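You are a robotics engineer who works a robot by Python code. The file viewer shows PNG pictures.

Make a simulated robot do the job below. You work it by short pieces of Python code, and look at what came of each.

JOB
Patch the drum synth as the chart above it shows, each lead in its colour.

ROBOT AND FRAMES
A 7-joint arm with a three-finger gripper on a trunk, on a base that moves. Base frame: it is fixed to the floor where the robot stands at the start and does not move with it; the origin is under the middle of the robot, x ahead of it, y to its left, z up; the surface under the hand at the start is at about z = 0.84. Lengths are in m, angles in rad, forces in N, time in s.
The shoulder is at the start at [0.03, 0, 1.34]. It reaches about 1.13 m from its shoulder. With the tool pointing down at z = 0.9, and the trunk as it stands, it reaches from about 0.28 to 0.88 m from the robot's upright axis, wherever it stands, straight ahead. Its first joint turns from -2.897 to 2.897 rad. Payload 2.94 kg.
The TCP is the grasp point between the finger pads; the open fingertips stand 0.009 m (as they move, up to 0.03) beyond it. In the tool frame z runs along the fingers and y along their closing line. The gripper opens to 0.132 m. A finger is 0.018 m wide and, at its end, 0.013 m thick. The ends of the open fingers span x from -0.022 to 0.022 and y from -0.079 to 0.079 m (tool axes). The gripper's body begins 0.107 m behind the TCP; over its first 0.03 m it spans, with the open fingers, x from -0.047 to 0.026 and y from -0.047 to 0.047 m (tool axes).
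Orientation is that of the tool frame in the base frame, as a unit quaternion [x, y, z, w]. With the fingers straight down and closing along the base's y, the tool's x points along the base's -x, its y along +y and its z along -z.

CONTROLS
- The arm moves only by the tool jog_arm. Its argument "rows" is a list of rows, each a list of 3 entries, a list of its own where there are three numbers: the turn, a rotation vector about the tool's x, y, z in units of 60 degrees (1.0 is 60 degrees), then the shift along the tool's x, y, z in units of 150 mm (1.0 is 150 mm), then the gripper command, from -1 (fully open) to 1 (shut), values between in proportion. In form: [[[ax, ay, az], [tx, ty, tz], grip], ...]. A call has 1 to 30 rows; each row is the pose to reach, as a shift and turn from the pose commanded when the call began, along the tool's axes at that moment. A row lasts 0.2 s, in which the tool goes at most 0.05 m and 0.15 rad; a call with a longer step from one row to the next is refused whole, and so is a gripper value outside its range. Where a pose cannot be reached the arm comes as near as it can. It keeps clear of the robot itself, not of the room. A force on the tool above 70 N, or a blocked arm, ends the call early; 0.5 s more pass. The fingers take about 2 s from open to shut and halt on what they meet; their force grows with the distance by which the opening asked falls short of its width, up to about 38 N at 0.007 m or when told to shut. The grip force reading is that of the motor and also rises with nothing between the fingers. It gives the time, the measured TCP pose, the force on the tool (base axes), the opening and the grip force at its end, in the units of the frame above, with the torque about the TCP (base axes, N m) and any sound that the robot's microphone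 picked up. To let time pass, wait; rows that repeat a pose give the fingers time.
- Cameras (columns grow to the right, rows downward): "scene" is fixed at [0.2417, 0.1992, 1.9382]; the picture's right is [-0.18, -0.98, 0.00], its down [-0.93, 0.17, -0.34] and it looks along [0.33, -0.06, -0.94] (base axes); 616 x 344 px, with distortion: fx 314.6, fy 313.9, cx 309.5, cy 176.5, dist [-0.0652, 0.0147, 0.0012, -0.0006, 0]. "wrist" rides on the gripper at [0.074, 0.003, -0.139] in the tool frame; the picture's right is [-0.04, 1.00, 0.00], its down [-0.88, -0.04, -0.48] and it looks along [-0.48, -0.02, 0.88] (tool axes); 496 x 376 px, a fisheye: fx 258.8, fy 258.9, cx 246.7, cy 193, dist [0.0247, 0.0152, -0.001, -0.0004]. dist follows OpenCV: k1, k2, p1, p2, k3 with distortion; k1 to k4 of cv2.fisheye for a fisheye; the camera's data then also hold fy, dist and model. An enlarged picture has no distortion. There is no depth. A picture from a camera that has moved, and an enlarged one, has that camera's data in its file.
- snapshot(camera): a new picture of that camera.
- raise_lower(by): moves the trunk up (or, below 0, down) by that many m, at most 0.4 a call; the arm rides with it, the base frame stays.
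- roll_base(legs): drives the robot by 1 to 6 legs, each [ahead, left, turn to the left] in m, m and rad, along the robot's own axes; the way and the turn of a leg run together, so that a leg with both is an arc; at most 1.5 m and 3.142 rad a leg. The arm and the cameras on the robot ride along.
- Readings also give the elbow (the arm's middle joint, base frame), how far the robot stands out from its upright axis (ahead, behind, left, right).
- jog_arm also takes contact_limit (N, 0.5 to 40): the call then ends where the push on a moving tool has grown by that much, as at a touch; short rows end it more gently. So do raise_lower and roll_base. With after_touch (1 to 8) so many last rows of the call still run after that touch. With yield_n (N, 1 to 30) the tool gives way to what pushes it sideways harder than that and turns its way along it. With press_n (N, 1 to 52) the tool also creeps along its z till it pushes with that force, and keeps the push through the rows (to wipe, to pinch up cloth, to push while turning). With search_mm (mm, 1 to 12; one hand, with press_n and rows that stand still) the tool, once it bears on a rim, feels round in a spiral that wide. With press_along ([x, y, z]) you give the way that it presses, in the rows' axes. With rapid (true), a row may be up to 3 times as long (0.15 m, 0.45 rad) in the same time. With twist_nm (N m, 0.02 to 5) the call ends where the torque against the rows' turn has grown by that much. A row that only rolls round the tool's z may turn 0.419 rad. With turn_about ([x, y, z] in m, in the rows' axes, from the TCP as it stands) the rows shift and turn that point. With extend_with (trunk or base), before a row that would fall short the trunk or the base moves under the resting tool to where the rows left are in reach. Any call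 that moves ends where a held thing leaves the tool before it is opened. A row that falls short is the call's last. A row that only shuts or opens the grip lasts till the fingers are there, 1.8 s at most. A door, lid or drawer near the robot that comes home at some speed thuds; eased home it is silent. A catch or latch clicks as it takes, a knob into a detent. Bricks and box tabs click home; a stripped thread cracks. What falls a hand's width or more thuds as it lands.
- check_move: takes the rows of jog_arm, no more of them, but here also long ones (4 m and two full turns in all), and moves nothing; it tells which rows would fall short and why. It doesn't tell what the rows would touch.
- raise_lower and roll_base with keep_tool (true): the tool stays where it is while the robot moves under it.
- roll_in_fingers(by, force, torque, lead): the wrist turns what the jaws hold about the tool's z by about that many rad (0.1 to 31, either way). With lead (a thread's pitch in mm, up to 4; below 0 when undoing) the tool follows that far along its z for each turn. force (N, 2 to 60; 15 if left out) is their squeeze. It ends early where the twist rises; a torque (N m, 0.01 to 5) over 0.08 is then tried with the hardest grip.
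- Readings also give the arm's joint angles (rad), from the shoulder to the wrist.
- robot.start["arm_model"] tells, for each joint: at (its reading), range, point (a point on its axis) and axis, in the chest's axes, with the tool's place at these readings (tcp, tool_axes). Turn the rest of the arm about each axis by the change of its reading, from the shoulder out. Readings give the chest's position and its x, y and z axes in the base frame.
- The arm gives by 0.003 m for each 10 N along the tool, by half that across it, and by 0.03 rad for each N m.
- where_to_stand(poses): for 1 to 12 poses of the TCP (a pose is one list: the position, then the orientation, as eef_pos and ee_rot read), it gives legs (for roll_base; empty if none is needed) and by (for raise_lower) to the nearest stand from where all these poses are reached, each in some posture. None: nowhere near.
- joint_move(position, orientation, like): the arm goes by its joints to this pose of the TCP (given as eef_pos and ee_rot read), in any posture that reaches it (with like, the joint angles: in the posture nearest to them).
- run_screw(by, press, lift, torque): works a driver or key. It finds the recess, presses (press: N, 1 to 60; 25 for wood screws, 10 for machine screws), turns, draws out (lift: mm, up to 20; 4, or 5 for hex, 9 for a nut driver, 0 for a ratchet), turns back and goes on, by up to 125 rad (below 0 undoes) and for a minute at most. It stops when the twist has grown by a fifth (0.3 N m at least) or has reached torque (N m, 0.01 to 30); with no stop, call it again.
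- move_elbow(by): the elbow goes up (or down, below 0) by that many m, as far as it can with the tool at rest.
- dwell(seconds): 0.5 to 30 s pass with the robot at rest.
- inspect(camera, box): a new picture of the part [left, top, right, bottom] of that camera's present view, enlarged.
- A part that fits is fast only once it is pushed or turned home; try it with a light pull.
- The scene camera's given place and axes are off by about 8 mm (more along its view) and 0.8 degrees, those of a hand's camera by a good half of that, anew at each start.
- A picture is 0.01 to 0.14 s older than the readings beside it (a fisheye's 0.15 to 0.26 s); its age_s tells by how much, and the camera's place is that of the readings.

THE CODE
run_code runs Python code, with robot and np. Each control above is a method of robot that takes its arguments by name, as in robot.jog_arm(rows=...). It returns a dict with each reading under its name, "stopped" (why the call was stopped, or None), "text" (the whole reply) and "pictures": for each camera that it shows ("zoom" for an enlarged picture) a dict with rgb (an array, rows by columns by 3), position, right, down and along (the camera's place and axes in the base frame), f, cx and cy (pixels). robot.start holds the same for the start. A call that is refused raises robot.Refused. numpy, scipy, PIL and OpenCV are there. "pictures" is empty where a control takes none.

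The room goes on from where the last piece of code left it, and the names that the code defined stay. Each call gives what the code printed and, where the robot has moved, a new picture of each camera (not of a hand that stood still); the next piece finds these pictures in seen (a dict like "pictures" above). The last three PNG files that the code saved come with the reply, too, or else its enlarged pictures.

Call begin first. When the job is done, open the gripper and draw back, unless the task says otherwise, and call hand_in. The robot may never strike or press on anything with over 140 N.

Request:
begin()

```text
The code runs in /workdir/runs/start0.
t: 0.0
eef_pos: [0.5078, -0.1798, 1.2446]
ee_rot: [0.0, 1.0, -0.001, -0.001]
force: [-0.3, -0.3, 0.4]
wrist_torque: [-0.01, -0.01, 0.04]
gripper_width: 0.1323
finger_force: 0.1
joint angles: [0.365, 0.024, 0.501, 1.709, 0.002, 0.904, -0.365]
elbow: [0.1736, -0.0554, 1.7379]
trunk travel left (down, up): [-0.404, 0.136]
robot x, y, heading: [0.0021, -0.0007, 0.001]
stands out: [0.569, 0.27, 0.273, 0.27]
chest position: [0.0062, -0.0006, 1.3401]
chest axes: [[1.0, 0.0, -0.0037], [0.0, 1.0, 0.0003], [0.0037, -0.0003, 1.0]]
at 0 s; pictures: scene, wrist
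```

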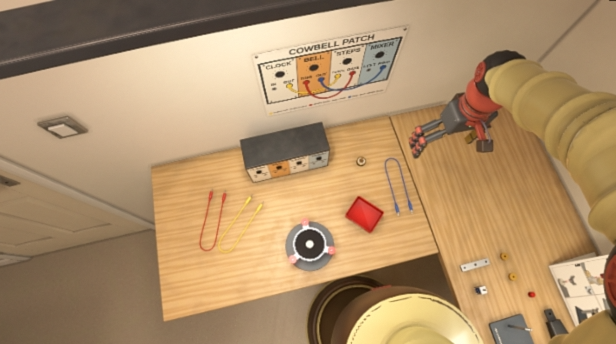

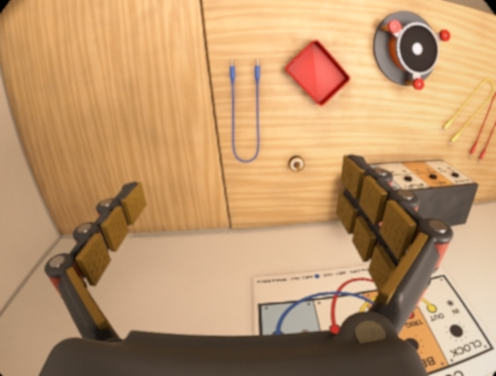

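```python
print(robot.start.keys())
print({k:v for k,v in robot.start.items() if k not in ('pictures',)})
for k,p in robot.start['pictures'].items():
    print(k,{a:b for a,b in p.items() if a!='rgb'})
r=robot.inspect(camera='scene',box=[245,20,420,120])
print({a:b for a,b in r['pictures']['zoom'].items() if a!='rgb'}, r['pictures']['zoom']['rgb'].shape)
r=robot.inspect(camera='scene',box=[230,115,340,190])
r=robot.inspect(camera='scene',box=[180,175,290,265])
```

```text
dict_keys(['stopped', 'text', 't', 'eef_pos', 'ee_rot', 'force', 'wrist_torque', 'gripper_width', 'finger_force', 'joint angles', 'elbow', 'trunk travel left (down, up)', 'robot x, y, heading', 'stands out', 'chest position', 'chest axes', 'pictures', 'arm_model'])
{'stopped': None, 'text': 't: 0.0\neef_pos: [0.5078, -0.1798, 1.2446]\nee_rot: [0.0, 1.0, -0.001, -0.001]\nforce: [-0.3, -0.3, 0.4]\nwrist_torque: [-0.01, -0.01, 0.04]\ngripper_width: 0.1323\nfinger_force: 0.1\njoint angles: [0.365, 0.024, 0.501, 1.709, 0.002, 0.904, -0.365]\nelbow: [0.1736, -0.0554, 1.7379]\ntrunk travel left (down, up): [-0.404, 0.136]\nrobot x, y, heading: [0.0021, -0.0007, 0.001]\nstands out: [0.569, 0.27, 0.273, 0.27]\nchest position: [0.0062, -0.0006, 1.3401]\nchest axes: [[1.0, 0.0, -0.0037], [0.0, 1.0, 0.0003], [0.0037, -0.0003, 1.0]]', 't': 0.0, 'eef_pos': [0.5078, -0.1798, 1.2446], 'ee_rot': [0.0, 1.0, -0.001, -0.001], 'force': [-0.3, -0.3, 0.4], 'wrist_torque': [-0.01, -0.01, 0.04], 'gripper_width': 0.1323, 'finger_force': 0.1, 'joint angles': [0.365, 0.024, 0.501, 1.709, 0.002, 0.904, -0.365], 'elbow': [0.1736, -0.0554, 1.7379], 'trunk travel left (down, up)': [-0.404, 0.136], 'robot x, y, heading': [0.0021, -0.0007, 0.001], 'stands out': [0.569, 0.27, 0.273, 0.27], 'chest position': [0.0062, -0.0006, 1.3401], 'chest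 axes': [[1.0, 0.0, -0.0037], [0.0, 1.0, 0.0003], [0.0037, -0.0003, 1.0]], 'arm_model': {'at': [0.36408, 0.02531, 0.50091, 1.7085, 0.00105, 0.90443, -0.36477], 'range': [[-2.86234, 2.86234], [-1.46608, 2.05949], [-0.45379, 1.65806], [0.03491, 2.56563], [-2.86234, 2.86234], [-2.00713, 2.00713], [-3.00197, 3.00197]], 'point': [[0.0257, 0.0003, -0.1768], [0.025, 0.0003, 0.0012], [0.0295, -0.0016, 0.2247], [0.1673, -0.0544, 0.3977], [0.2887, -0.1005, 0.3495], [0.4959, -0.1793, 0.1774], [0.4964, -0.1793, 0.1074]], 'axis': [[0.0037, -0.0003, -1.0], [0.3561, 0.9345, 0.0011], [0.3561, 0.9345, 0.0011], [0.3561, 0.9345, 0.0011], [0.7383, -0.2806, -0.6133], [0.3567, 0.9342, 0.002], [0.0064, -0.0003, -1.0]], 'slides': [False, False, False, False, False, False, False], 'tcp': [0.4976, -0.1794, -0.0906], 'tool_axes': [[-1.0, 0.0, -0.0064], [0.0, 1.0, -0.0003], [0.0064, -0.0003, -1.0]]}}
scene {'position': array([0.2417, 0.1992, 1.9382]), 'right': array([-0.1796, -0.9837,  0.    ]), 'down': array([-0.9257,  0.169 , -0.3385]), 'along': array([ 0.333 , -0.0608, -0.941 ]), 'f': 314.6, 'cx': 309.5, 'cy': 176.5, 'fy': 313.9, 'dist': array([-0.0652,  0.0147,  0.0012, -0.0006,  0.    ]), 'model': 'radial', 'age_s': 0.068}
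wrist {'position': array([ 0.4334, -0.1761,  1.3834]), 'right': array([4.350e-02, 9.991e-01, 6.000e-04]), 'down': array([ 0.8785, -0.0386,  0.4763]), 'along': array([ 0.4758, -0.0202, -0.8793]), 'f': 258.8, 'cx': 246.7, 'cy': 193.0, 'fy': 258.9, 'dist': array([ 0.0247,  0.0152, -0.001 , -0.0004]), 'model': 'fisheye', 'age_s': 0.173}
{'position': array([0.2417, 0.1992, 1.9382]), 'right': array([-0.1796, -0.9837,  0.    ]), 'down': array([-0.9257,  0.169 , -0.3385]), 'along': array([ 0.333 , -0.0608, -0.941 ]), 'f': 1046.3, 'cx': 228.6, 'cy': 535.5, 'age_s': 0.068} (346, 616, 3)
at 0 s; pictures: 002_zoom.png, 003_zoom.png, 004_zoom.png
```

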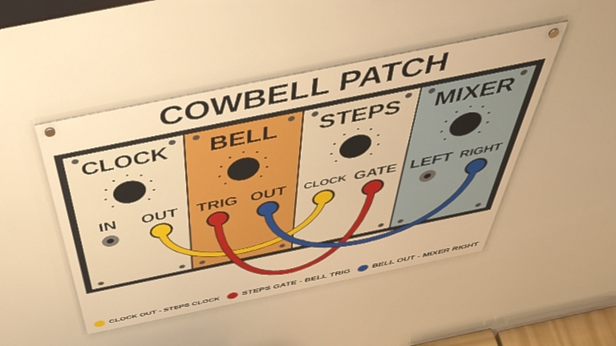

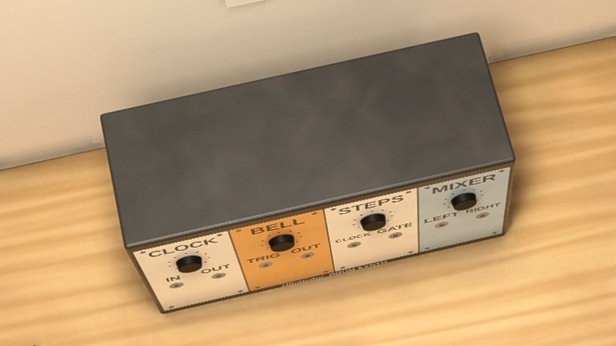

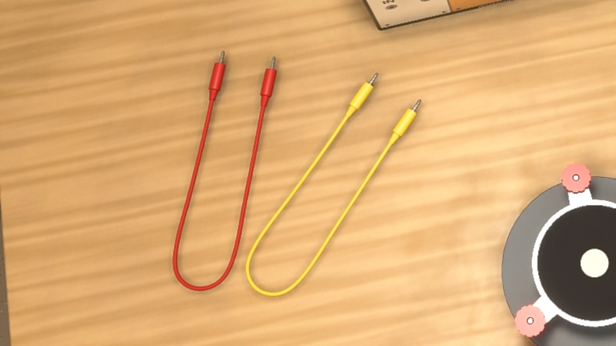

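```python
r=robot.inspect(camera='scene',box=[340,140,440,240])
r=robot.inspect(camera='scene',box=[260,200,360,280])
r=robot.inspect(camera='wrist',box=[210,40,330,180])
```

```text
at 0 s; pictures: 005_zoom.png, 006_zoom.png, 007_zoom.png
```

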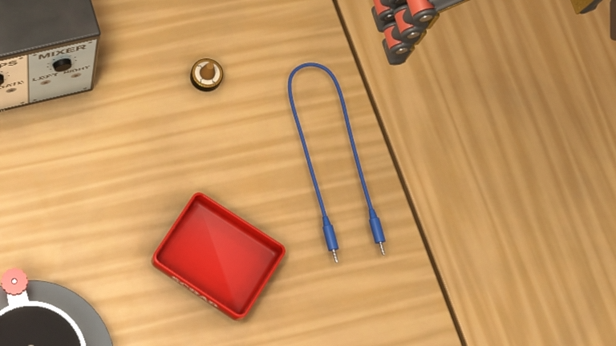

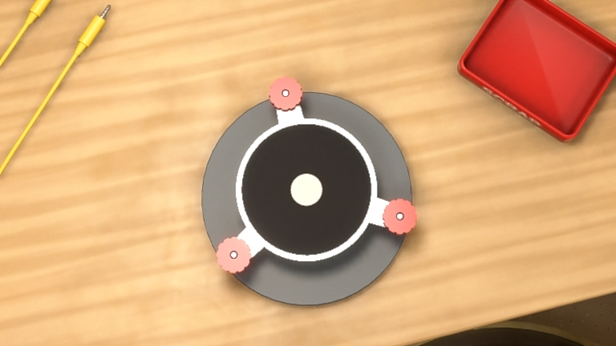

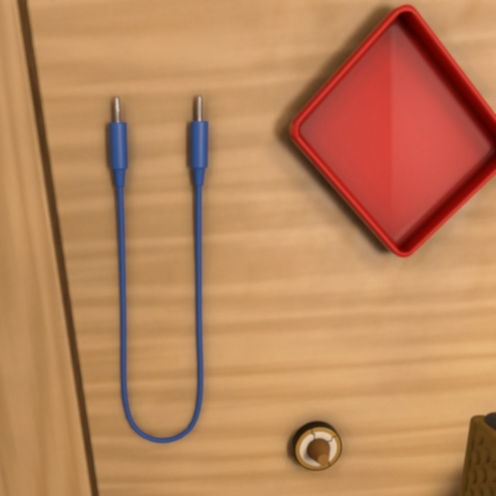

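```python
import cv2
from scipy.spatial.transform import Rotation as R
from PIL import Image
np.set_printoptions(precision=4,suppress=True,linewidth=160)
def ray(p,u,v):
    fy=p.get('fy',p['f'])
    K=np.array([[p['f'],0,p['cx']],[0,fy,p['cy']],[0,0,1.]])
    pt=np.array([[[u,v]]],float)
    m=p.get('model')
    if m=='fisheye': x,y=cv2.fisheye.undistortPoints(pt,K,np.array(p['dist'],float))[0,0]
    elif m=='radial': x,y=cv2.undistortPoints(pt,K,np.array(p['dist'],float))[0,0]
    else: x,y=(u-p['cx'])/p['f'],(v-p['cy'])/fy
    d=x*np.array(p['right'])+y*np.array(p['down'])+np.array(p['along'])
    return np.array(p['position']),d/np.linalg.norm(d)
def onz(p,u,v,z=0.84):
    o,d=ray(p,u,v); return o+d*(z-o[2])/d[2]
def proj(p,X):
    X=np.atleast_2d(X)-np.array(p['position'])
    c=np.stack([X@np.array(p['right']),X@np.array(p['down']),X@np.array(p['along'])],1)
    fy=p.get('fy',p['f'])
    K=np.array([[p['f'],0,p['cx']],[0,fy,p['cy']],[0,0,1.]])
    m=p.get('model')
    if m=='fisheye': return cv2.fisheye.projectPoints(c[:,None,:],np.zeros(3),np.zeros(3),K,np.array(p['dist'],float))[0][:,0]
    if m=='radial': return cv2.projectPoints(c,np.zeros(3),np.zeros(3),K,np.array(p['dist'],float))[0][:,0]
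    return np.stack([p['f']*c[:,0]/c[:,2]+p['cx'],fy*c[:,1]/c[:,2]+p['cy']],1)
def tri(rays):
    A=np.zeros((3,3));b=np.zeros(3)
    for o,d in rays:
        M=np.eye(3)-np.outer(d,d);A+=M;b+=M@o
    X=np.linalg.solve(A,b)
    return X,[np.linalg.norm(np.cross(X-o,d)) for o,d in rays]
S=robot.start['pictures']['scene'];W=robot.start['pictures']['wrist']
for n,(u,v) in dict(red1=(211,194),red2=(224,196),redU=(207,250),y1=(248,200),y2=(260,208),yU=(224,251),b1=(397,209),b2=(410,206),bU=(391,158),synBL=(252,183),synBR=(328,166),stand=(310,246),tray=(364,214),knob=(361,161),tabFL=(164,320),tabFR=(438,253),tabBL=(151,166),tabBR=(390,117)).items():
    print(n,onz(S,u,v))
for n,(u,v) in dict(b1=(257,72),b2=(232,72),bU=(246,162),knob=(296,164),tray=(318,72),stand=(406,48)).items():
    print('w',n,onz(W,u,v))
print(tri([ray(S,397,209),ray(W,257,72)]))
print(tri([ray(S,310,244),ray(W,417,48)]))
print(tri([ray(S,328,150),ray(W,372,165)]))
```

```text
red1 [0.6281 0.4949 0.84  ]
red2 [0.6119 0.4483 0.84  ]
redU [0.4283 0.5246 0.84  ]
y1 [0.5812 0.3635 0.84  ]
y2 [0.5439 0.3245 0.84  ]
yU [0.4147 0.4666 0.84  ]
b1 [ 0.4514 -0.1591  0.84  ]
b2 [ 0.4535 -0.2088  0.84  ]
bU [ 0.6485 -0.1907  0.84  ]
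synBL [0.6433 0.3415 0.84  ]
synBR [0.6592 0.0523 0.84  ]
stand [0.3792 0.1723 0.84  ]
tray [ 0.4553 -0.0374  0.84  ]
knob [ 0.6568 -0.0748  0.84  ]
tabFL [0.2266 0.683  0.84  ]
tabFR [ 0.2738 -0.2583  0.84  ]
tabBL [0.7813 0.7152 0.84  ]
tabBR [ 0.8226 -0.2353  0.84  ]
w b1 [ 0.4515 -0.1558  0.84  ]
w b2 [ 0.4492 -0.2061  0.84  ]
w bU [ 0.6481 -0.1867  0.84  ]
w knob [ 0.6571 -0.0728  0.84  ]
w tray [ 0.4515 -0.0299  0.84  ]
w stand [0.3817 0.1761 0.84  ]
(array([ 0.4506, -0.1563,  0.8476]), [np.float64(0.0006608913485795827), np.float64(0.0006608913485794071)])
(array([0.381 , 0.1727, 0.887 ]), [np.float64(0.0012789541026928517), np.float64(0.0012789541026928934)])
(array([0.6402, 0.0582, 0.9639]), [np.float64(0.026878528630113547), np.float64(0.026878528630113446)])
at 0 s; pictures: none, as the robot has not moved
```

```python
last=robot.start
GR=[-1.0]
def pose(r=None):
    r=r or last
    return np.array(r['eef_pos'],float),R.from_quat(r['ee_rot'])
def Rdown(yaw=0.,pitch=0.):
    # tool down, tool x along base -x; yaw about base z ; pitch>0: fingers point forward (+x)
    return R.from_euler('z',yaw)*R.from_euler('y',-pitch)*R.from_quat([0,1,0,0])
def mkrows(p,Rt,grip,step=0.04,rstep=0.13,frm=None,rv=None):
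    p0,R0=frm if frm is not None else pose()
    dp=R0.inv().apply(np.array(p)-p0); dr=(R0.inv()*Rt).as_rotvec() if rv is None else np.array(rv)
    n=int(max(1,np.ceil(np.linalg.norm(dp)/step),np.ceil(np.linalg.norm(dr)/rstep)))
    return [[list(dr*(i/n)/np.radians(60)),list(dp*(i/n)/0.15),float(grip)] for i in range(1,n+1)]
def show(r,tag=''):
    p,Rr=pose(r)
    e=(Rr*R.from_quat([0,1,0,0]).inv()).as_euler('ZYX',degrees=True)
    print(tag,'t',r['t'],'p',p,'ypr',e.round(1),'F',r['force'],'T',r['wrist_torque'],'w',r['gripper_width'],'ff',r['finger_force'],'stop',r['stopped'],[l for l in r['text'].split('\n') if 'sound' in l.lower() or 'short' in l.lower() or 'heard' in l.lower()])
def jog(rows,tag='',quiet=False,**kw):
    global last
    r=robot.jog_arm(rows=rows,**kw); last=r; GR[0]=rows[-1][2]
    if not quiet or r['stopped']: show(r,tag)
    return r
def goto(p,Rt=None,grip=None,step=0.04,rstep=0.13,tag='',quiet=False,**kw):
    if grip is None: grip=GR[0]
    if Rt is None: Rt=pose()[1]
    while True:
        rows=mkrows(p,Rt,grip,step,rstep)
        if len(rows)<=30: return jog(rows,tag,quiet,**kw)
        r=jog(rows[:30],tag,True,**kw)
        if r['stopped']: return r
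def g4w(w): return float(np.clip(1-2*w/0.132,-1,1))
def grip(g,tag='grip'):
    return jog([[[0,0,0],[0,0,0],g]]*2,tag)
def save(img,name,scale=1):
    im=Image.fromarray(np.asarray(img).astype(np.uint8))
    if scale!=1: im=im.resize((int(im.width*scale),int(im.height*scale)),Image.LANCZOS)
    im.save(name)
r=goto([0.52,0.20,1.10],Rdown())
print(r['text'])
```

```text
t 3.5 p [0.5192 0.1997 1.1009] ypr [-0.   0.1 -0.1] F [0.2, -0.2, 0.3] T [0.02, 0.01, 0.01] w 0.1323 ff 0.1 stop None []
t: 3.5
eef_pos: [0.5192, 0.1997, 1.1009]
ee_rot: [0.0, 1.0, -0.001, -0.001]
force: [0.2, -0.2, 0.3]
wrist_torque: [0.02, 0.01, 0.01]
gripper_width: 0.1323
finger_force: 0.1
joint angles: [-0.386, 0.209, 0.628, 1.662, 0.002, 0.641, 0.386]
elbow: [0.2532, 0.0929, 1.6775]
joints allow a turn about the tool's z of: [2.618, -3.316]
trunk travel left (down, up): [-0.404, 0.136]
robot x, y, heading: [0.0021, -0.0007, 0.001]
stands out: [0.583, 0.27, 0.288, 0.27]
chest position: [0.006, 0.0044, 1.3397]
chest axes: [[1.0, 0.0, -0.0042], [0.0, 1.0, -0.0025], [0.0042, 0.0025, 1.0]]
at 3 s; pictures: scene, wrist
```

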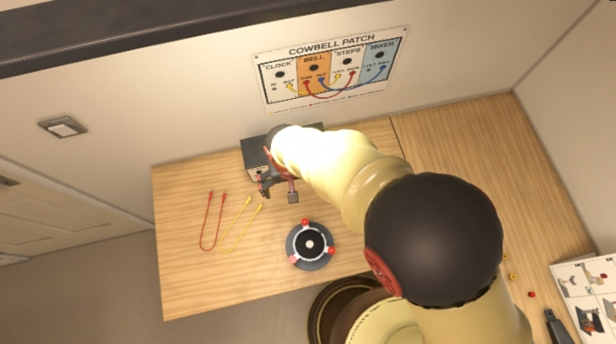

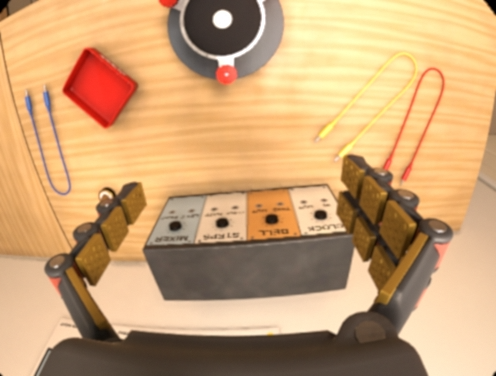

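```python
DB={}
def snap(name,cam='wrist'):
    r=robot.snapshot(camera=cam); p=r['pictures'][cam]; p['tcp']=pose(); DB[name]=p; return p
def zoom(name,box,cam='wrist'):
    r=robot.inspect(camera=cam,box=[int(round(b)) for b in box]); p=r['pictures']['zoom']; p['tcp']=pose(); DB[name]=p; return p
snap('A');zoom('Az',[140,130,360,290])
r=goto([0.56,0.20,0.97],Rdown())
snap('B');zoom('Bz',[100,100,400,330])
```

```text
t 4.8 p [0.5581 0.2003 0.9708] ypr [0.  0.  0.1] F [0.2, 0.5, 0.2] T [0.02, 0.01, 0.04] w 0.1323 ff 0.0 stop None []
at 5 s; pictures: scene, wrist, 011_zoom.png, 014_zoom.png
```

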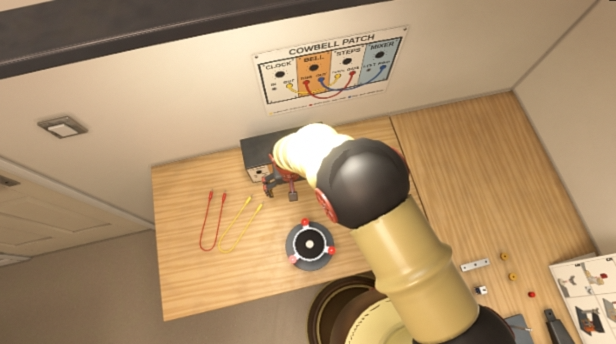

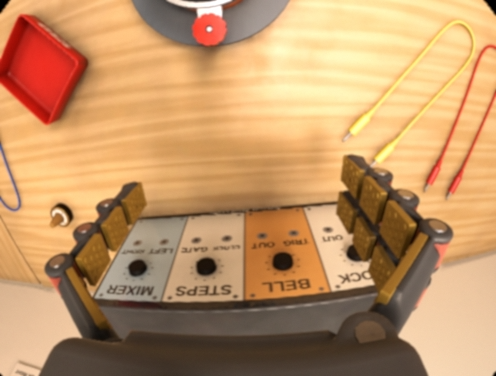

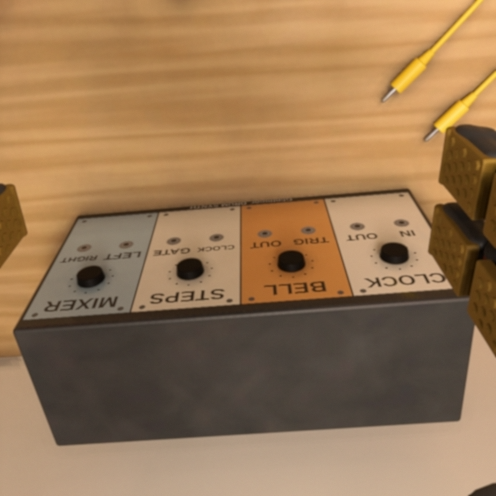

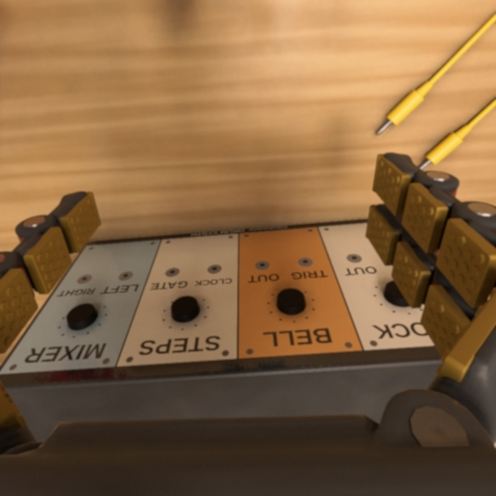

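```python
names=['MR','ML','SG','SC','BO','BT','CO','CI']
A=dict(zip(names,[(84,248),(126,244),(174,241),(217,237),(265,233),(308,230),(357,226),(401,222)]))
B=dict(zip(names[:7],[(85,279),(126,275),(173,272),(214,268),(263,265),(305,262),(354,258)]))
for n in B: print(n,*tri([ray(DB['Az'],*A[n]),ray(DB['Bz'],*B[n])]))
print('knobS',tri([ray(DB['Az'],190,268),ray(DB['Bz'],186,309)]))
print('topS',tri([ray(DB['Az'],241,305),ray(DB['Bz'],238,358)]))
print('botS',tri([ray(DB['Az'],241,207),ray(DB['Bz'],238,233)]))
print('ytip',tri([ray(DB['Az'],383,101),ray(DB['Bz'],378,133)]))
print('standknob',tri([ray(DB['A'],226,74),ray(DB['B'],209,29)]))
print('standtop',tri([ray(DB['A'],222,19),ray(W,417,48),ray(S,310,244)]))
zoom('Bk',[20,180,100,250]);zoom('By',[330,90,470,210])
```

```text
MR [0.6618 0.071  0.8932] [np.float64(0.0006207224667735939), np.float64(0.0006207224667734926)]
ML [0.6609 0.1038 0.891 ] [np.float64(0.0006050246242218176), np.float64(0.0006050246242218495)]
SG [0.6615 0.1412 0.8883] [np.float64(0.0004979617305673542), np.float64(0.0004979617305672616)]
SC [0.6604 0.1748 0.8864] [np.float64(0.0007829967518302932), np.float64(0.0007829967518302628)]
BO [0.6573 0.2136 0.8886] [np.float64(0.00019798376273784187), np.float64(0.0001979837627378461)]
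BT [0.6558 0.2471 0.8887] [np.float64(0.00022166026272063132), np.float64(0.0002216602627206987)]
CO [0.6518 0.2845 0.8914] [np.float64(0.0005542856492463626), np.float64(0.0005542856492462872)]
knobS (array([0.6545, 0.1589, 0.9367]), [np.float64(9.574101342495961e-05), np.float64(9.574101342490987e-05)])
topS (array([0.66  , 0.1942, 0.9723]), [np.float64(0.00021613603059942774), np.float64(0.0002161360305994676)])
botS (array([0.6704, 0.1935, 0.8197]), [np.float64(0.0006971180396216816), np.float64(0.0006971180396216905)])
ytip (array([0.5679, 0.308 , 0.844 ]), [np.float64(0.0011964357966324794), np.float64(0.001196435796632696)])
standknob (array([0.4553, 0.1767, 0.9071]), [np.float64(0.00039213731496299923), np.float64(0.00039213731496304754)])
standtop (array([0.3814, 0.1732, 0.8859]), [np.float64(0.0007916446498838497), np.float64(0.0009802615211942887), np.float64(0.0017100724340802303)])
at 5 s; pictures: 016_zoom.png, 017_zoom.png
```

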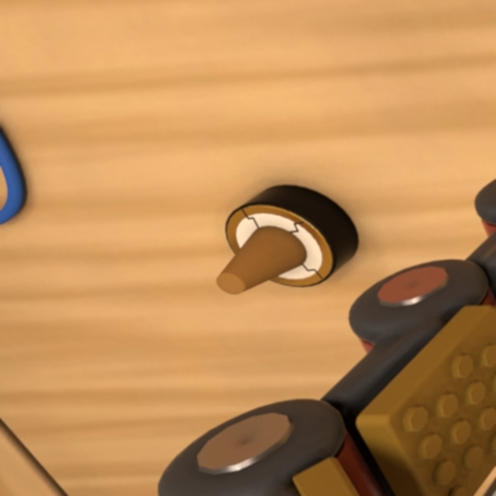

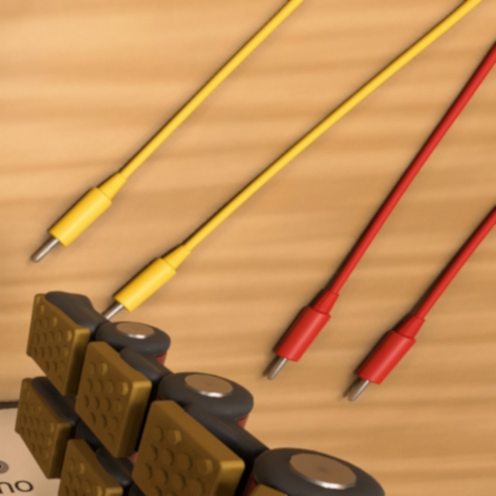

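```python
def boxaround(X,half,p=None):
    p=p or seen_now()
    uv=proj(p,X); c=(uv.max(0)+uv.min(0))/2
    return c
def zoomat(name,X,half=45):
    p=snap('_tmp'); uv=proj(p,X); c=(uv.max(0)+uv.min(0))/2
    half=max(half,(uv.max(0)-uv.min(0)).max()/2+12)
    half=min(half,187)
    c=np.clip(c,[half,half],[496-half,376-half])
    return zoom(name,[c[0]-half,c[1]-half,c[0]+half,c[1]+half])
J={n:np.array([0.662-0.045*(y-0.071),y,0.889]) for n,y in zip(names,[0.071,0.104,0.141,0.175,0.2136,0.247,0.2845,0.317])}
JA=np.array([J[n] for n in names])
views=[([0.575,0.25,0.93],Rdown(0,np.radians(25))),([0.575,0.13,0.93],Rdown(0,np.radians(25))),([0.59,0.18,0.90],Rdown(0,0))]
for i,(p,Rt) in enumerate(views):
    goto(p,Rt); robot.dwell(seconds=0.5)
    snap('V%d'%i); zoomat('V%da'%i,JA[:4]); zoomat('V%db'%i,JA[4:])
save(np.hstack([DB['V0a']['rgb'],DB['V0b']['rgb']]),'v0.png')
save(np.hstack([DB['V1a']['rgb'],DB['V1b']['rgb']]),'v1.png')
save(np.hstack([DB['V2a']['rgb'],DB['V2b']['rgb']]),'v2.png')
```

```text
t 6.9 p [0.5756 0.2502 0.9311] ypr [ -0.1 -25.1  -0.1] F [0.0, -0.1, 0.0] T [0.0, -0.02, 0.0] w 0.1323 ff 0.0 stop None []
 t 8.8 p [0.5738 0.1316 0.9295] ypr [  0.1 -25.1   0.1] F [0.0, -0.2, 0.8] T [0.0, -0.02, -0.01] w 0.1323 ff 0.0 stop None []
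 t 11.8 p [0.5933 0.1792 0.8998] ypr [ 0.  -0.1  0. ] F [-0.4, -0.1, 0.1] T [0.02, 0.01, -0.04] w 0.1323 ff 0.0 stop None []
at 12 s; pictures: scene, wrist, v0.png, v1.png, v2.png
```

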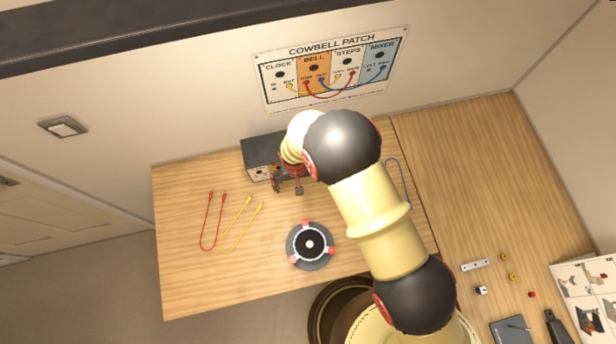

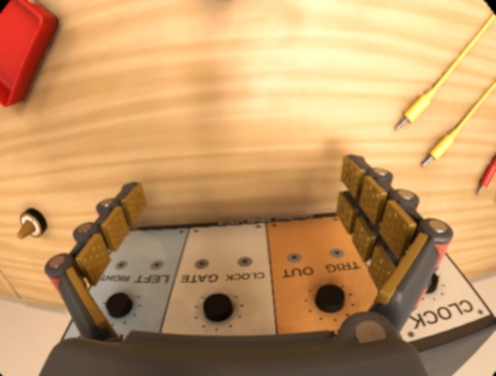

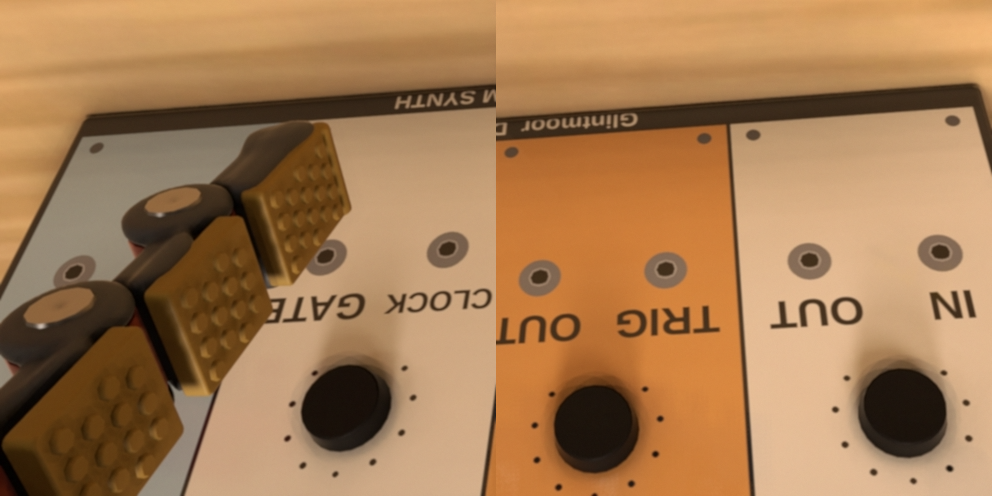

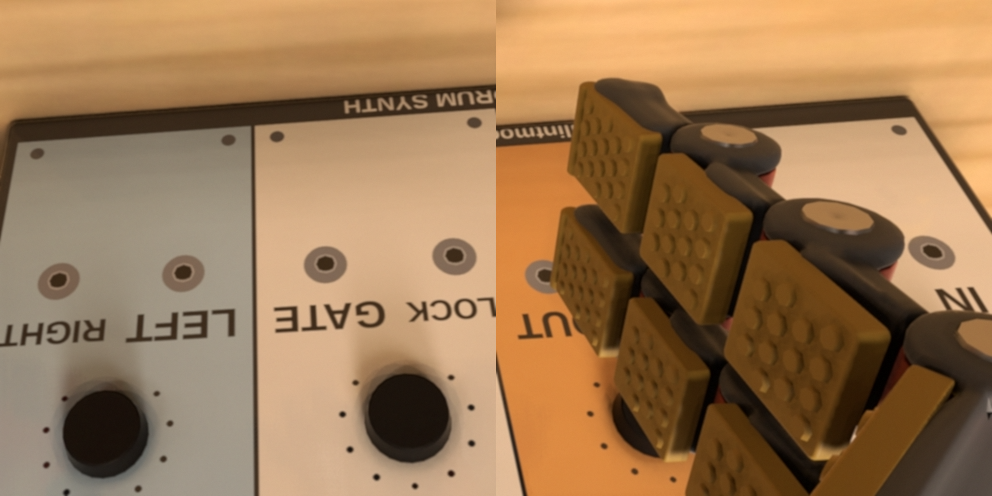

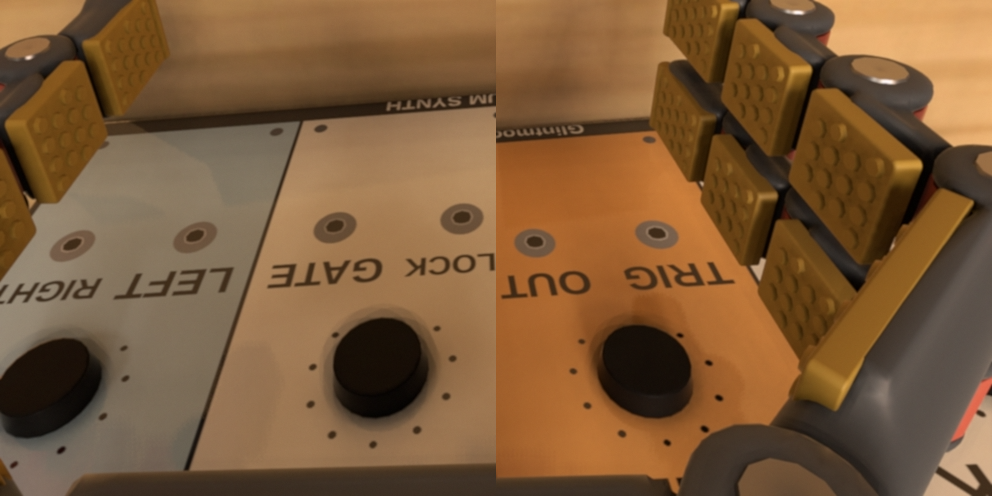

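```python
views=[([0.55,0.27,0.96],Rdown(np.radians(-35),np.radians(10))),([0.55,0.11,0.96],Rdown(np.radians(35),np.radians(10))),([0.54,0.19,0.97],Rdown(0,np.radians(30)))]
for i,(p,Rt) in enumerate(views,3):
    goto(p,Rt); robot.dwell(seconds=0.5)
    snap('V%d'%i); zoomat('V%da'%i,JA[:4]); zoomat('V%db'%i,JA[4:])
for i in (3,4,5): save(np.hstack([DB['V%da'%i]['rgb'],DB['V%db'%i]['rgb']]),'v%d.png'%i)
```

```text
t 14.5 p [0.5473 0.2692 0.9581] ypr [-35.2 -10.1   0.1] F [1.1, 0.7, -0.3] T [-0.01, 0.0, 0.01] w 0.1323 ff 0.0 stop None []
 t 17.6 p [0.5522 0.1139 0.963 ] ypr [35.3 -9.8  0.1] F [0.2, 0.2, 0.4] T [0.01, 0.03, -0.01] w 0.1323 ff 0.1 stop None []
 t 20.5 p [0.5418 0.1871 0.9684] ypr [ -0.1 -29.9   0.3] F [0.4, 0.2, -1.0] T [-0.05, 0.01, -0.02] w 0.1323 ff 0.1 stop None []
at 21 s; pictures: scene, wrist, v3.png, v4.png, v5.png
```

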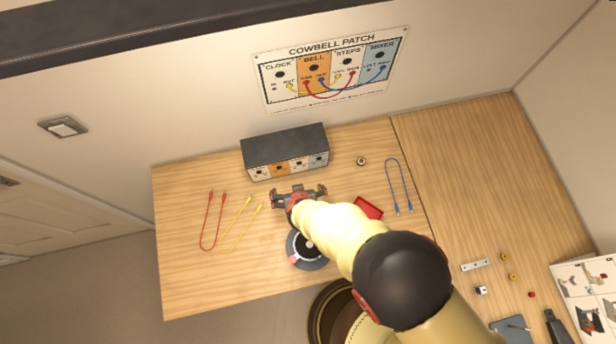

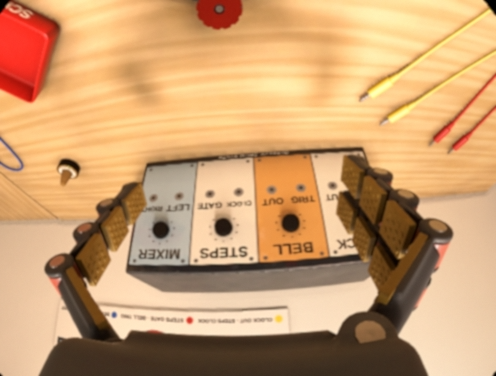

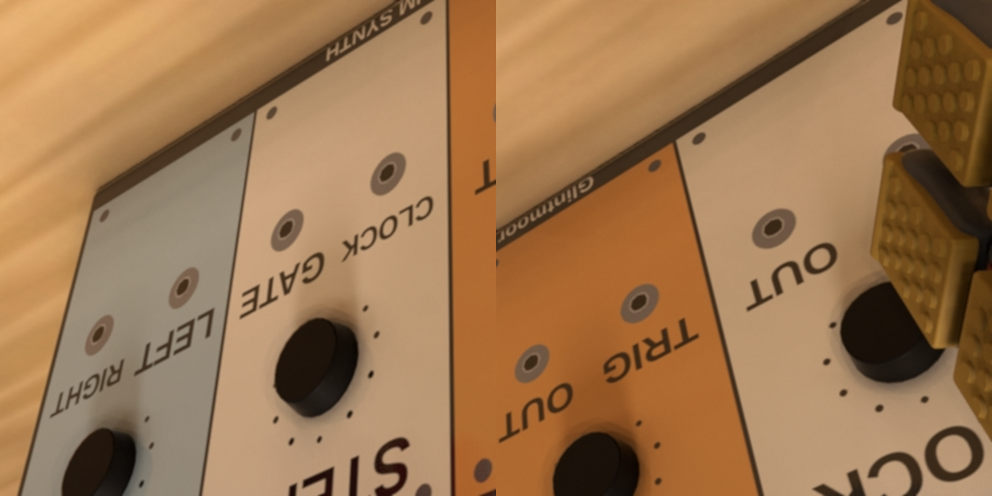

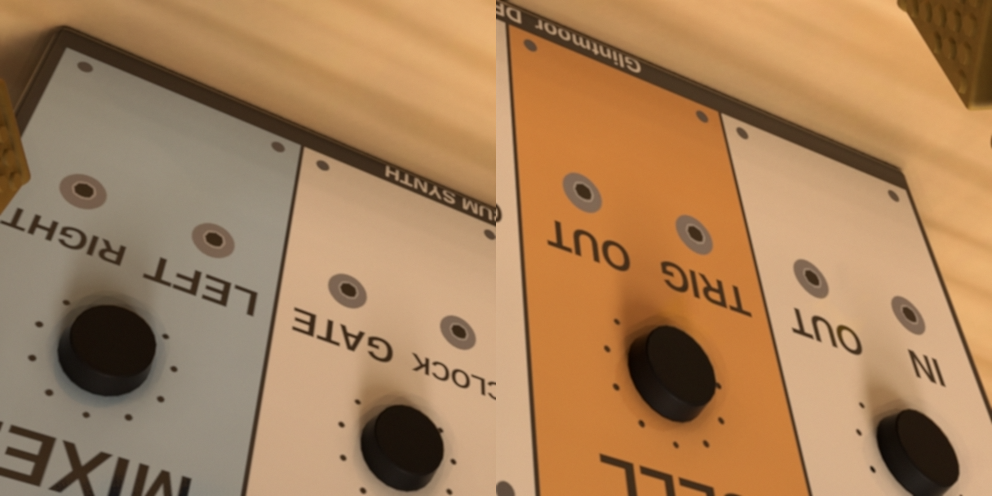

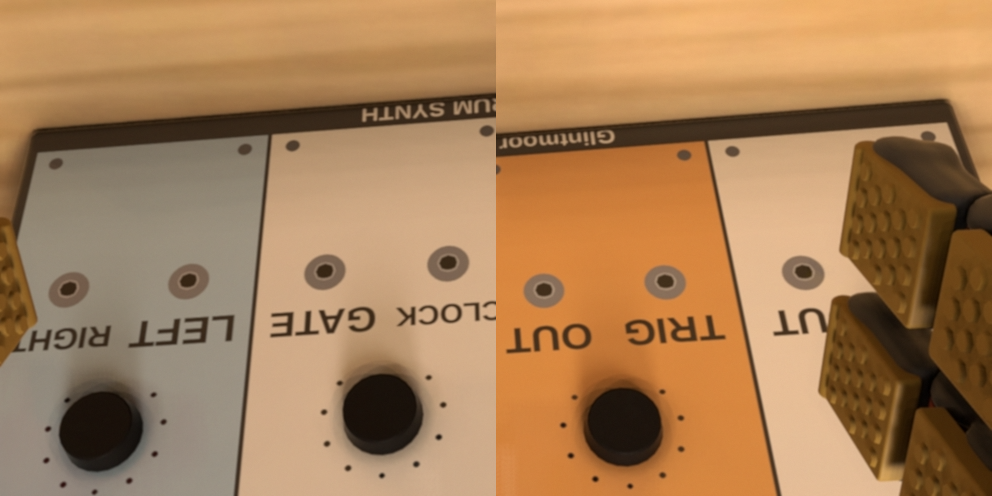

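```python
from scipy.optimize import least_squares
from scipy import ndimage as ndi
def refine(p,u,v,rad=10):
    g=p['rgb'].astype(float).mean(2)
    for it in range(3):
        u0,v0=int(round(u)),int(round(v))
        a,b=max(v0-rad,0),max(u0-rad,0)
        w=g[a:v0+rad+1,b:u0+rad+1]
        lo=ndi.uniform_filter(g,3)[v0,u0]; hi=np.percentile(w,75)
        m=w<(lo+hi)/2
        lab,_=ndi.label(m); k=lab[v0-a,u0-b]
        if k==0: return u,v
        cy,cx=ndi.center_of_mass(lab==k); u,v=cx+b,cy+a
    return u,v
o=496
OBS={
'V0a':dict(MR=(74,271),SC=(447,249),s0=(96,148)),
'V0b':dict(BO=(539-o,277),BT=(665-o,270),CO=(809-o,260),CI=(940-o,252),s4=(511-o,152),s5=(704-o,138),s6=(753-o,135),s7=(952-o,121)),
'V1a':dict(MR=(58,280),ML=(183,273),SG=(325,264),SC=(454,256),s0=(37,153),s1=(228,140),s2=(277,136),s3=(474,122)),
'V1b':dict(CI=(931-o,252),s7=(899-o,130)),
'V2a':dict(MR=(72,245),ML=(194,236),SG=(334,226),SC=(461,217),s1=(276,132),s2=(320,128)),
'V2b':dict(BO=(535-o,242),BT=(656-o,233),s5=(649-o,140)),
'V3a':dict(MR=(98,334),ML=(183,287),SG=(286,229),SC=(387,173),s0=(104,216),s1=(236,134),s2=(272,112),s3=(426,18)),
'V3b':dict(BO=(531-o,363),BT=(639-o,302),CO=(773-o,227),s5=(654-o,166),s6=(699-o,138)),
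'V4a':dict(MR=(83,190),ML=(214,239),SG=(347,290),SC=(458,331),s0=(85,67),s1=(278,146),s2=(322,165)),
'V4b':dict(BO=(582-o,191),BT=(694-o,233),CO=(812-o,278),CI=(909-o,314),s4=(530-o,45),s5=(702-o,117),s6=(742-o,133),s7=(893-o,195)),
'V5a':dict(MR=(68,289),ML=(188,281),SG=(325,271),SC=(448,263),s0=(56,163),s1=(245,149),s2=(293,146),s3=(486,131)),
'V5b':dict(BO=(544-o,290),BT=(665-o,282),CO=(803-o,271),s5=(684-o,155),s6=(732-o,151)),
}
OB=[]
for k,d in OBS.items():
    for n,(u,v) in d.items():
        u2,v2=refine(DB[k],u,v,12)
        if np.hypot(u2-u,v2-v)>2.5: print('off',k,n,u2-u,v2-v); u2,v2=u,v
        OB.append((k,n,u2,v2))
for n,uv in A.items(): OB.append(('Az',n,*refine(DB['Az'],*uv,5)))
for n,uv in B.items(): OB.append(('Bz',n,*refine(DB['Bz'],*uv,5)))
def corr(p,d):
    q=dict(p); Rc=np.stack([p['right'],p['down'],p['along']],1)
    q['position']=np.array(p['position'])+Rc@d[:3]
    Rn=Rc@R.from_rotvec(d[3:6]).as_matrix()
    q['right'],q['down'],q['along']=Rn.T
    return q
pn=sorted({n for _,n,_,_ in OB})
X0=np.array([tri([ray(DB[k],u,v) for k,m,u,v in OB if m==n])[0] for n in pn])
def res(x):
    d=x[:6];X=x[6:].reshape(-1,3);out=[]
    C={k:corr(DB[k],d) for k in {o_[0] for o_ in OB}}
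    for k,n,u,v in OB:
        o_,dd=ray(C[k],u,v); e=X[pn.index(n)]-o_; e=e-dd*(e@dd); out+=list(e/0.0003)
    return np.r_[out,d[:3]/0.004,d[3:]/0.008]
sol=least_squares(res,np.r_[np.zeros(6),X0.ravel()],x_scale=0.001)
D=sol.x[:6];X=sol.x[6:].reshape(-1,3)
print('D',D,'rms mm',np.sqrt(np.mean(sol.fun[:-6]**2))*0.3, 'before',np.sqrt(np.mean(res(np.r_[np.zeros(6),X0.ravel()])[:-6]**2))*0.3)
cov=np.linalg.inv(sol.jac.T@sol.jac);print('sd',np.sqrt(np.diag(cov))[:9])
for n in names+['s%d'%i for i in range(8)]: print(n,X[pn.index(n)],X0[pn.index(n)])
rr=sol.fun[:-6].reshape(-1,3)*0.3
for k in sorted({o_[0] for o_ in OB}): print(k,rr[[o_[0]==k for o_ in OB]].mean(0))
```

```text
D [ 0.0004  0.0009 -0.0033  0.0055  0.0027 -0.0069] rms mm 0.25025192595514184 before 0.47173615974387795
sd [0.0002 0.0004 0.0003 0.0006 0.0007 0.0009 0.0003 0.0002 0.0004]
MR [0.6568 0.0751 0.9004] [0.6564 0.0748 0.9   ]
ML [0.6547 0.1079 0.9005] [0.6543 0.1073 0.9005]
SG [0.6528 0.1446 0.9003] [0.6527 0.1436 0.9004]
SC [0.6511 0.1774 0.9001] [0.6516 0.1761 0.8998]
BO [0.6489 0.2142 0.9   ] [0.6496 0.2126 0.8997]
BT [0.6471 0.247  0.8998] [0.6481 0.2452 0.8995]
CO [0.6453 0.284  0.8994] [0.6466 0.2819 0.8994]
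CI [0.6439 0.3173 0.8988] [0.6465 0.3154 0.8984]
s0 [0.6578 0.0635 0.8571] [0.6572 0.0638 0.8575]
s1 [0.6548 0.1192 0.8569] [0.6541 0.1187 0.8579]
s2 [0.6541 0.1331 0.8568] [0.6535 0.1324 0.8578]
s3 [0.6506 0.1887 0.8567] [0.6505 0.1873 0.8578]
s4 [0.6502 0.2026 0.8563] [0.6521 0.2019 0.8556]
s5 [0.6473 0.2584 0.8561] [0.6481 0.2565 0.8567]
s6 [0.6464 0.2722 0.8559] [0.6474 0.2704 0.8567]
s7 [0.6432 0.3282 0.8555] [0.6464 0.3269 0.855 ]
Az [-0.143  -0.2073 -0.1023]
Bz [0.7392 0.3068 0.4524]
V0a [-0.0448 -0.1744  0.1527]
V0b [0.1172 0.0892 0.1912]
V1a [0.1884 0.0814 0.2249]
V1b [ 0.1798 -0.3483 -0.2066]
V2a [-0.353  -0.4285 -0.1284]
V2b [-0.4343 -0.1655 -0.4384]
V3a [-0.0227  0.0275 -0.0452]
V3b [-0.1094  0.0249 -0.1078]
V4a [-0.0332 -0.1274 -0.0414]
V4b [-0.0853  0.1354  0.0766]
V5a [-0.0843  0.2195 -0.2159]
V5b [-0.1922  0.0283 -0.2661]
at 21 s; pictures: none, as the robot has not moved
```

```python
J={n:X[pn.index(n)].copy() for n in names}
JA=np.array([J[n] for n in names])
cf=np.polyfit(JA[:,1],JA[:,0],1);YAW=np.arctan(-cf[0]);print('yaw',np.degrees(YAW))
NRM=np.array([np.cos(YAW),np.sin(YAW),0]);LAT=np.array([-np.sin(YAW),np.cos(YAW),0])
_snap0,_zoom0=snap,zoom
def snap(name,cam='wrist'):
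    p=_snap0(name,cam)
    if cam=='wrist': p=corr(p,D)
    DB[name]=p;return p
def zoom(name,box,cam='wrist'):
    p=_zoom0(name,box,cam)
    if cam=='wrist': p=corr(p,D)
    DB[name]=p;return p
r=goto([0.55,0.16,0.93],Rdown())
grip(g4w(0.025)); robot.dwell(seconds=0.5)
snap('G25'); zoom('G25z',[170,100,330,260])
grip(1.0); robot.dwell(seconds=0.5)
snap('G0'); zoom('G0z',[170,100,330,260])
zoom('G0s',[260,160,340,220],'scene')
```

```text
yaw 3.0728307593450364
 t 23.5 p [0.5459 0.1695 0.9425] ypr [ -0.5 -10.7  -0.1] F [-0.6, -1.2, 0.0] T [-0.01, -0.04, 0.0] w 0.1323 ff 0.0 stop None ["out of reach, approached as far as the arm can: row 4 (row 4: the arm can't take that pose from this posture; short by 0.007 m and 0.087 rad)"]
grip t 25.4 p [0.5452 0.1712 0.943 ] ypr [ -0.2 -10.8  -0.1] F [0.2, 1.4, 0.2] T [0.03, -0.02, 0.01] w 0.0252 ff 0.1 stop None []
grip t 27.5 p [0.5457 0.1705 0.9431] ypr [ -0.2 -10.7  -0.2] F [-1.0, -0.7, -0.3] T [0.01, -0.03, -0.01] w 0.0 ff 28.4 stop None []
at 28 s; pictures: scene, wrist, 066_zoom.png, 070_zoom.png, 071_zoom.png
```

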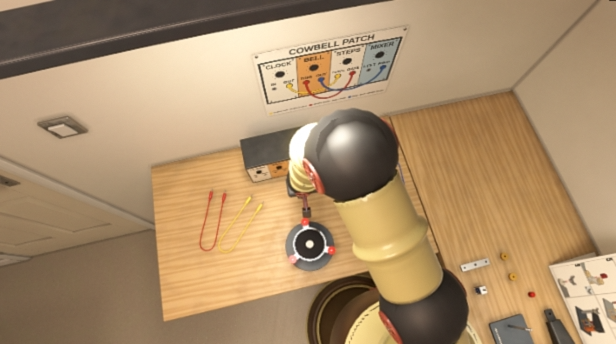

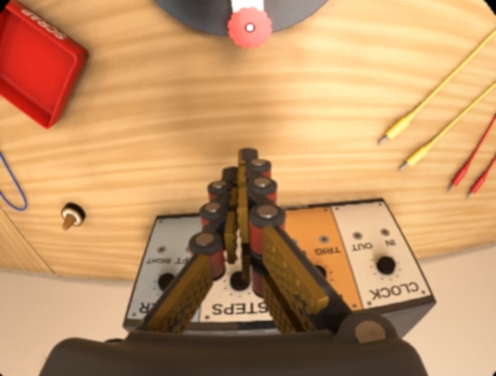

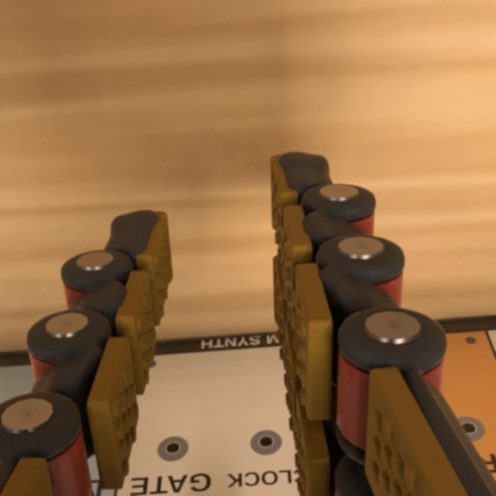

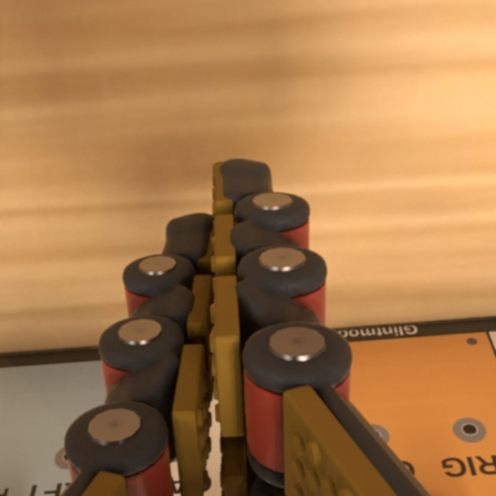

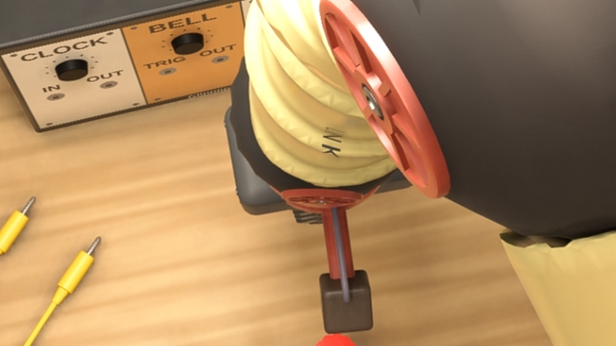

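```python
print(last['text'])
print(robot.check_move(rows=mkrows([0.55,0.16,0.94],Rdown(),1.0))['text'])
```

```text
t: 27.5
eef_pos: [0.5457, 0.1705, 0.9431]
ee_rot: [0.002, 0.996, -0.002, 0.093]
force: [-1.0, -0.7, -0.3]
mean force: [0.06, -0.05, -0.07]
wrist_torque: [0.01, -0.03, -0.01]
gripper_width: 0.0
finger_force: 28.4
joint angles: [-0.351, 0.805, 0.07, 2.046, 2.133, -0.079, -1.784]
elbow: [0.3668, 0.1254, 1.6023]
joints allow a turn about the tool's z of: [5.411, -1.396]
trunk travel left (down, up): [-0.402, 0.138]
robot x, y, heading: [0.0021, -0.0007, 0.001]
stands out: [0.573, 0.27, 0.278, 0.27]
chest position: [0.0084, 0.0035, 1.3367]
chest axes: [[1.0, 0.0, -0.0051], [0.0, 1.0, -0.0026], [0.0051, 0.0026, 1.0]]
would fall short: row 2 (row 2: joint 5 at its end (1 is at the shoulder); short by 0.007 m and 0.105 rad; another posture of the arm reaches the last pose; with extend_with the robot looks for a place from which the rows are in reach)
at 28 s; pictures: scene, wrist
```

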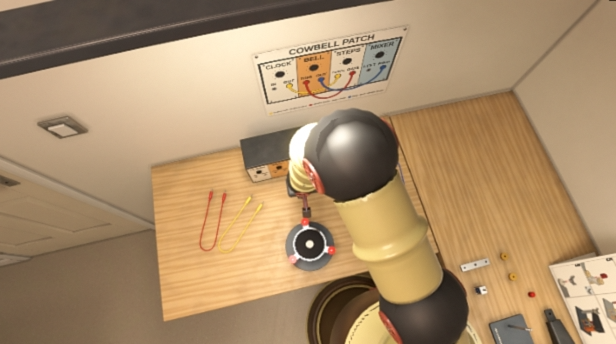

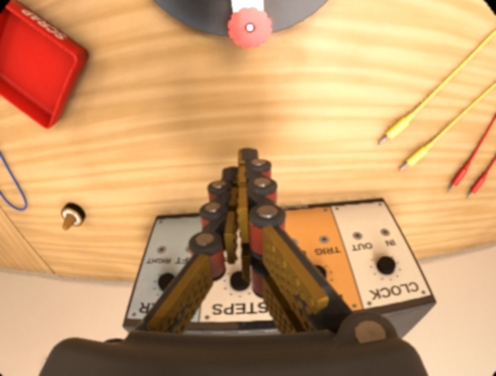

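```python
r=robot.raise_lower(by=0.13); last=r; show(r)
r=robot.joint_move(position=[0.50,0.17,1.14],orientation=list(Rdown().as_quat()),like=[-0.35,0.2,0.6,1.66,0,0.64,0.35]); last=r; show(r); print(r['joint angles'])
r=robot.raise_lower(by=-0.30,keep_tool=True); last=r; show(r); print(r['text'])
```

```text
t 30.3 p [0.5475 0.172  1.0731] ypr [ -0.2 -10.7  -0.2] F [-0.1, -0.6, 0.3] T [0.02, -0.03, -0.03] w 0.0 ff 28.5 stop None []
 t 34.5 p [0.5006 0.1698 1.1399] ypr [0.  0.2 0.1] F [0.5, 0.0, -0.1] T [-0.01, 0.02, -0.01] w 0.0 ff 28.6 stop None []
[-0.344, 0.675, -0.068, 2.154, 0.009, 0.379, 0.335]
 t 39.4 p [0.4998 0.1688 1.1398] ypr [0.  0.2 0.1] F [-0.8, 1.0, -0.1] T [0.01, 0.0, 0.02] w 0.0 ff 28.9 stop None []
t: 39.4
eef_pos: [0.4998, 0.1688, 1.1398]
ee_rot: [0.0, 1.0, 0.001, -0.002]
force: [-0.8, 1.0, -0.1]
wrist_torque: [0.01, 0.0, 0.02]
gripper_width: 0.0
finger_force: 28.9
joint angles: [-0.344, 0.314, -0.288, 2.068, 0.003, 1.049, 0.339]
elbow: [0.1418, 0.0384, 1.5816]
trunk travel left (down, up): [-0.21, 0.33]
robot x, y, heading: [0.0021, -0.0007, 0.001]
stands out: [0.561, 0.27, 0.277, 0.27]
chest position: [0.0038, 0.0014, 1.1442]
chest axes: [[1.0, 0.0, -0.0038], [0.0, 1.0, -0.0021], [0.0038, 0.0021, 1.0]]
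at 39 s; pictures: scene, wrist
```

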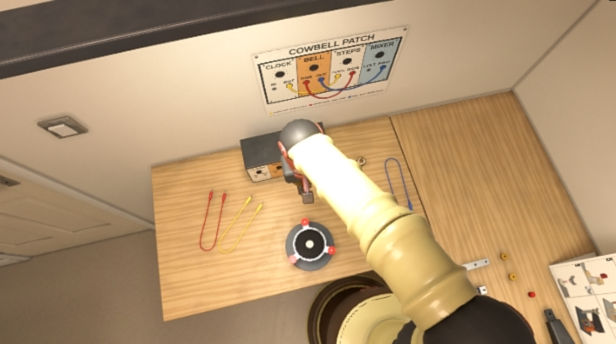

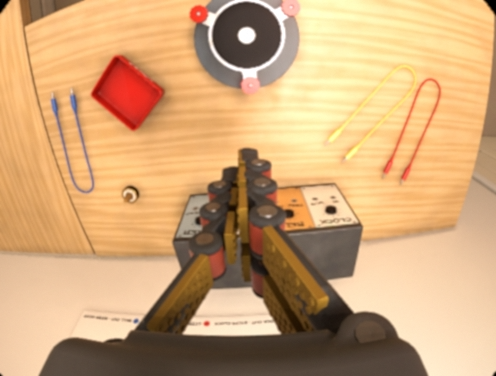

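```python
r=goto([0.56,0.12,0.89],Rdown(),grip=g4w(0.010)); print(r['joint angles'])
r=goto([0.56,0.12,0.84],Rdown(),step=0.002,contact_limit=3)
r=robot.dwell(seconds=0.5); last=r; show(r); print(r['text'])
snap('T10'); zoom('T10z',[200,120,300,220])
```

```text
t 41.3 p [0.5639 0.1181 0.8913] ypr [ 0.1  0.  -0.1] F [0.2, -0.3, -0.6] T [-0.02, -0.01, 0.0] w 0.0103 ff 0.1 stop None []
[-0.218, 0.634, -0.068, 2.023, 0.0, 0.546, 0.218]
 t 44.5 p [0.5593 0.1213 0.8671] ypr [ 0.1 -0.1 -0.1] F [0.4, 0.6, -0.5] T [-0.05, 0.0, 0.04] w 0.0103 ff 0.0 stop stopped in row 13: the force on the tool changed by as much as was asked; the commanded pose now lies on the row's line, as far along as the tool got []
 t 45.0 p [0.5593 0.1213 0.8673] ypr [ 0.1 -0.1 -0.1] F [0.5, 1.0, -0.4] T [-0.03, 0.03, -0.02] w 0.0103 ff 0.0 stop None []
t: 45.0
eef_pos: [0.5593, 0.1213, 0.8673]
ee_rot: [-0.001, 1.0, -0.001, 0.001]
force: [0.5, 1.0, -0.4]
mean force: [-0.35, -0.02, -0.39]
wrist_torque: [-0.03, 0.03, -0.02]
gripper_width: 0.0103
finger_force: 0.0
joint angles: [-0.225, 0.66, -0.045, 2.023, -0.003, 0.496, 0.225]
elbow: [0.3251, 0.068, 1.48]
trunk travel left (down, up): [-0.21, 0.33]
robot x, y, heading: [0.0021, -0.0007, 0.001]
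stands out: [0.618, 0.27, 0.277, 0.27]
chest position: [0.006, 0.002, 1.1443]
chest axes: [[1.0, 0.0, -0.0051], [0.0, 1.0, -0.002], [0.0051, 0.002, 1.0]]
at 45 s; pictures: scene, wrist, 083_zoom.png
```

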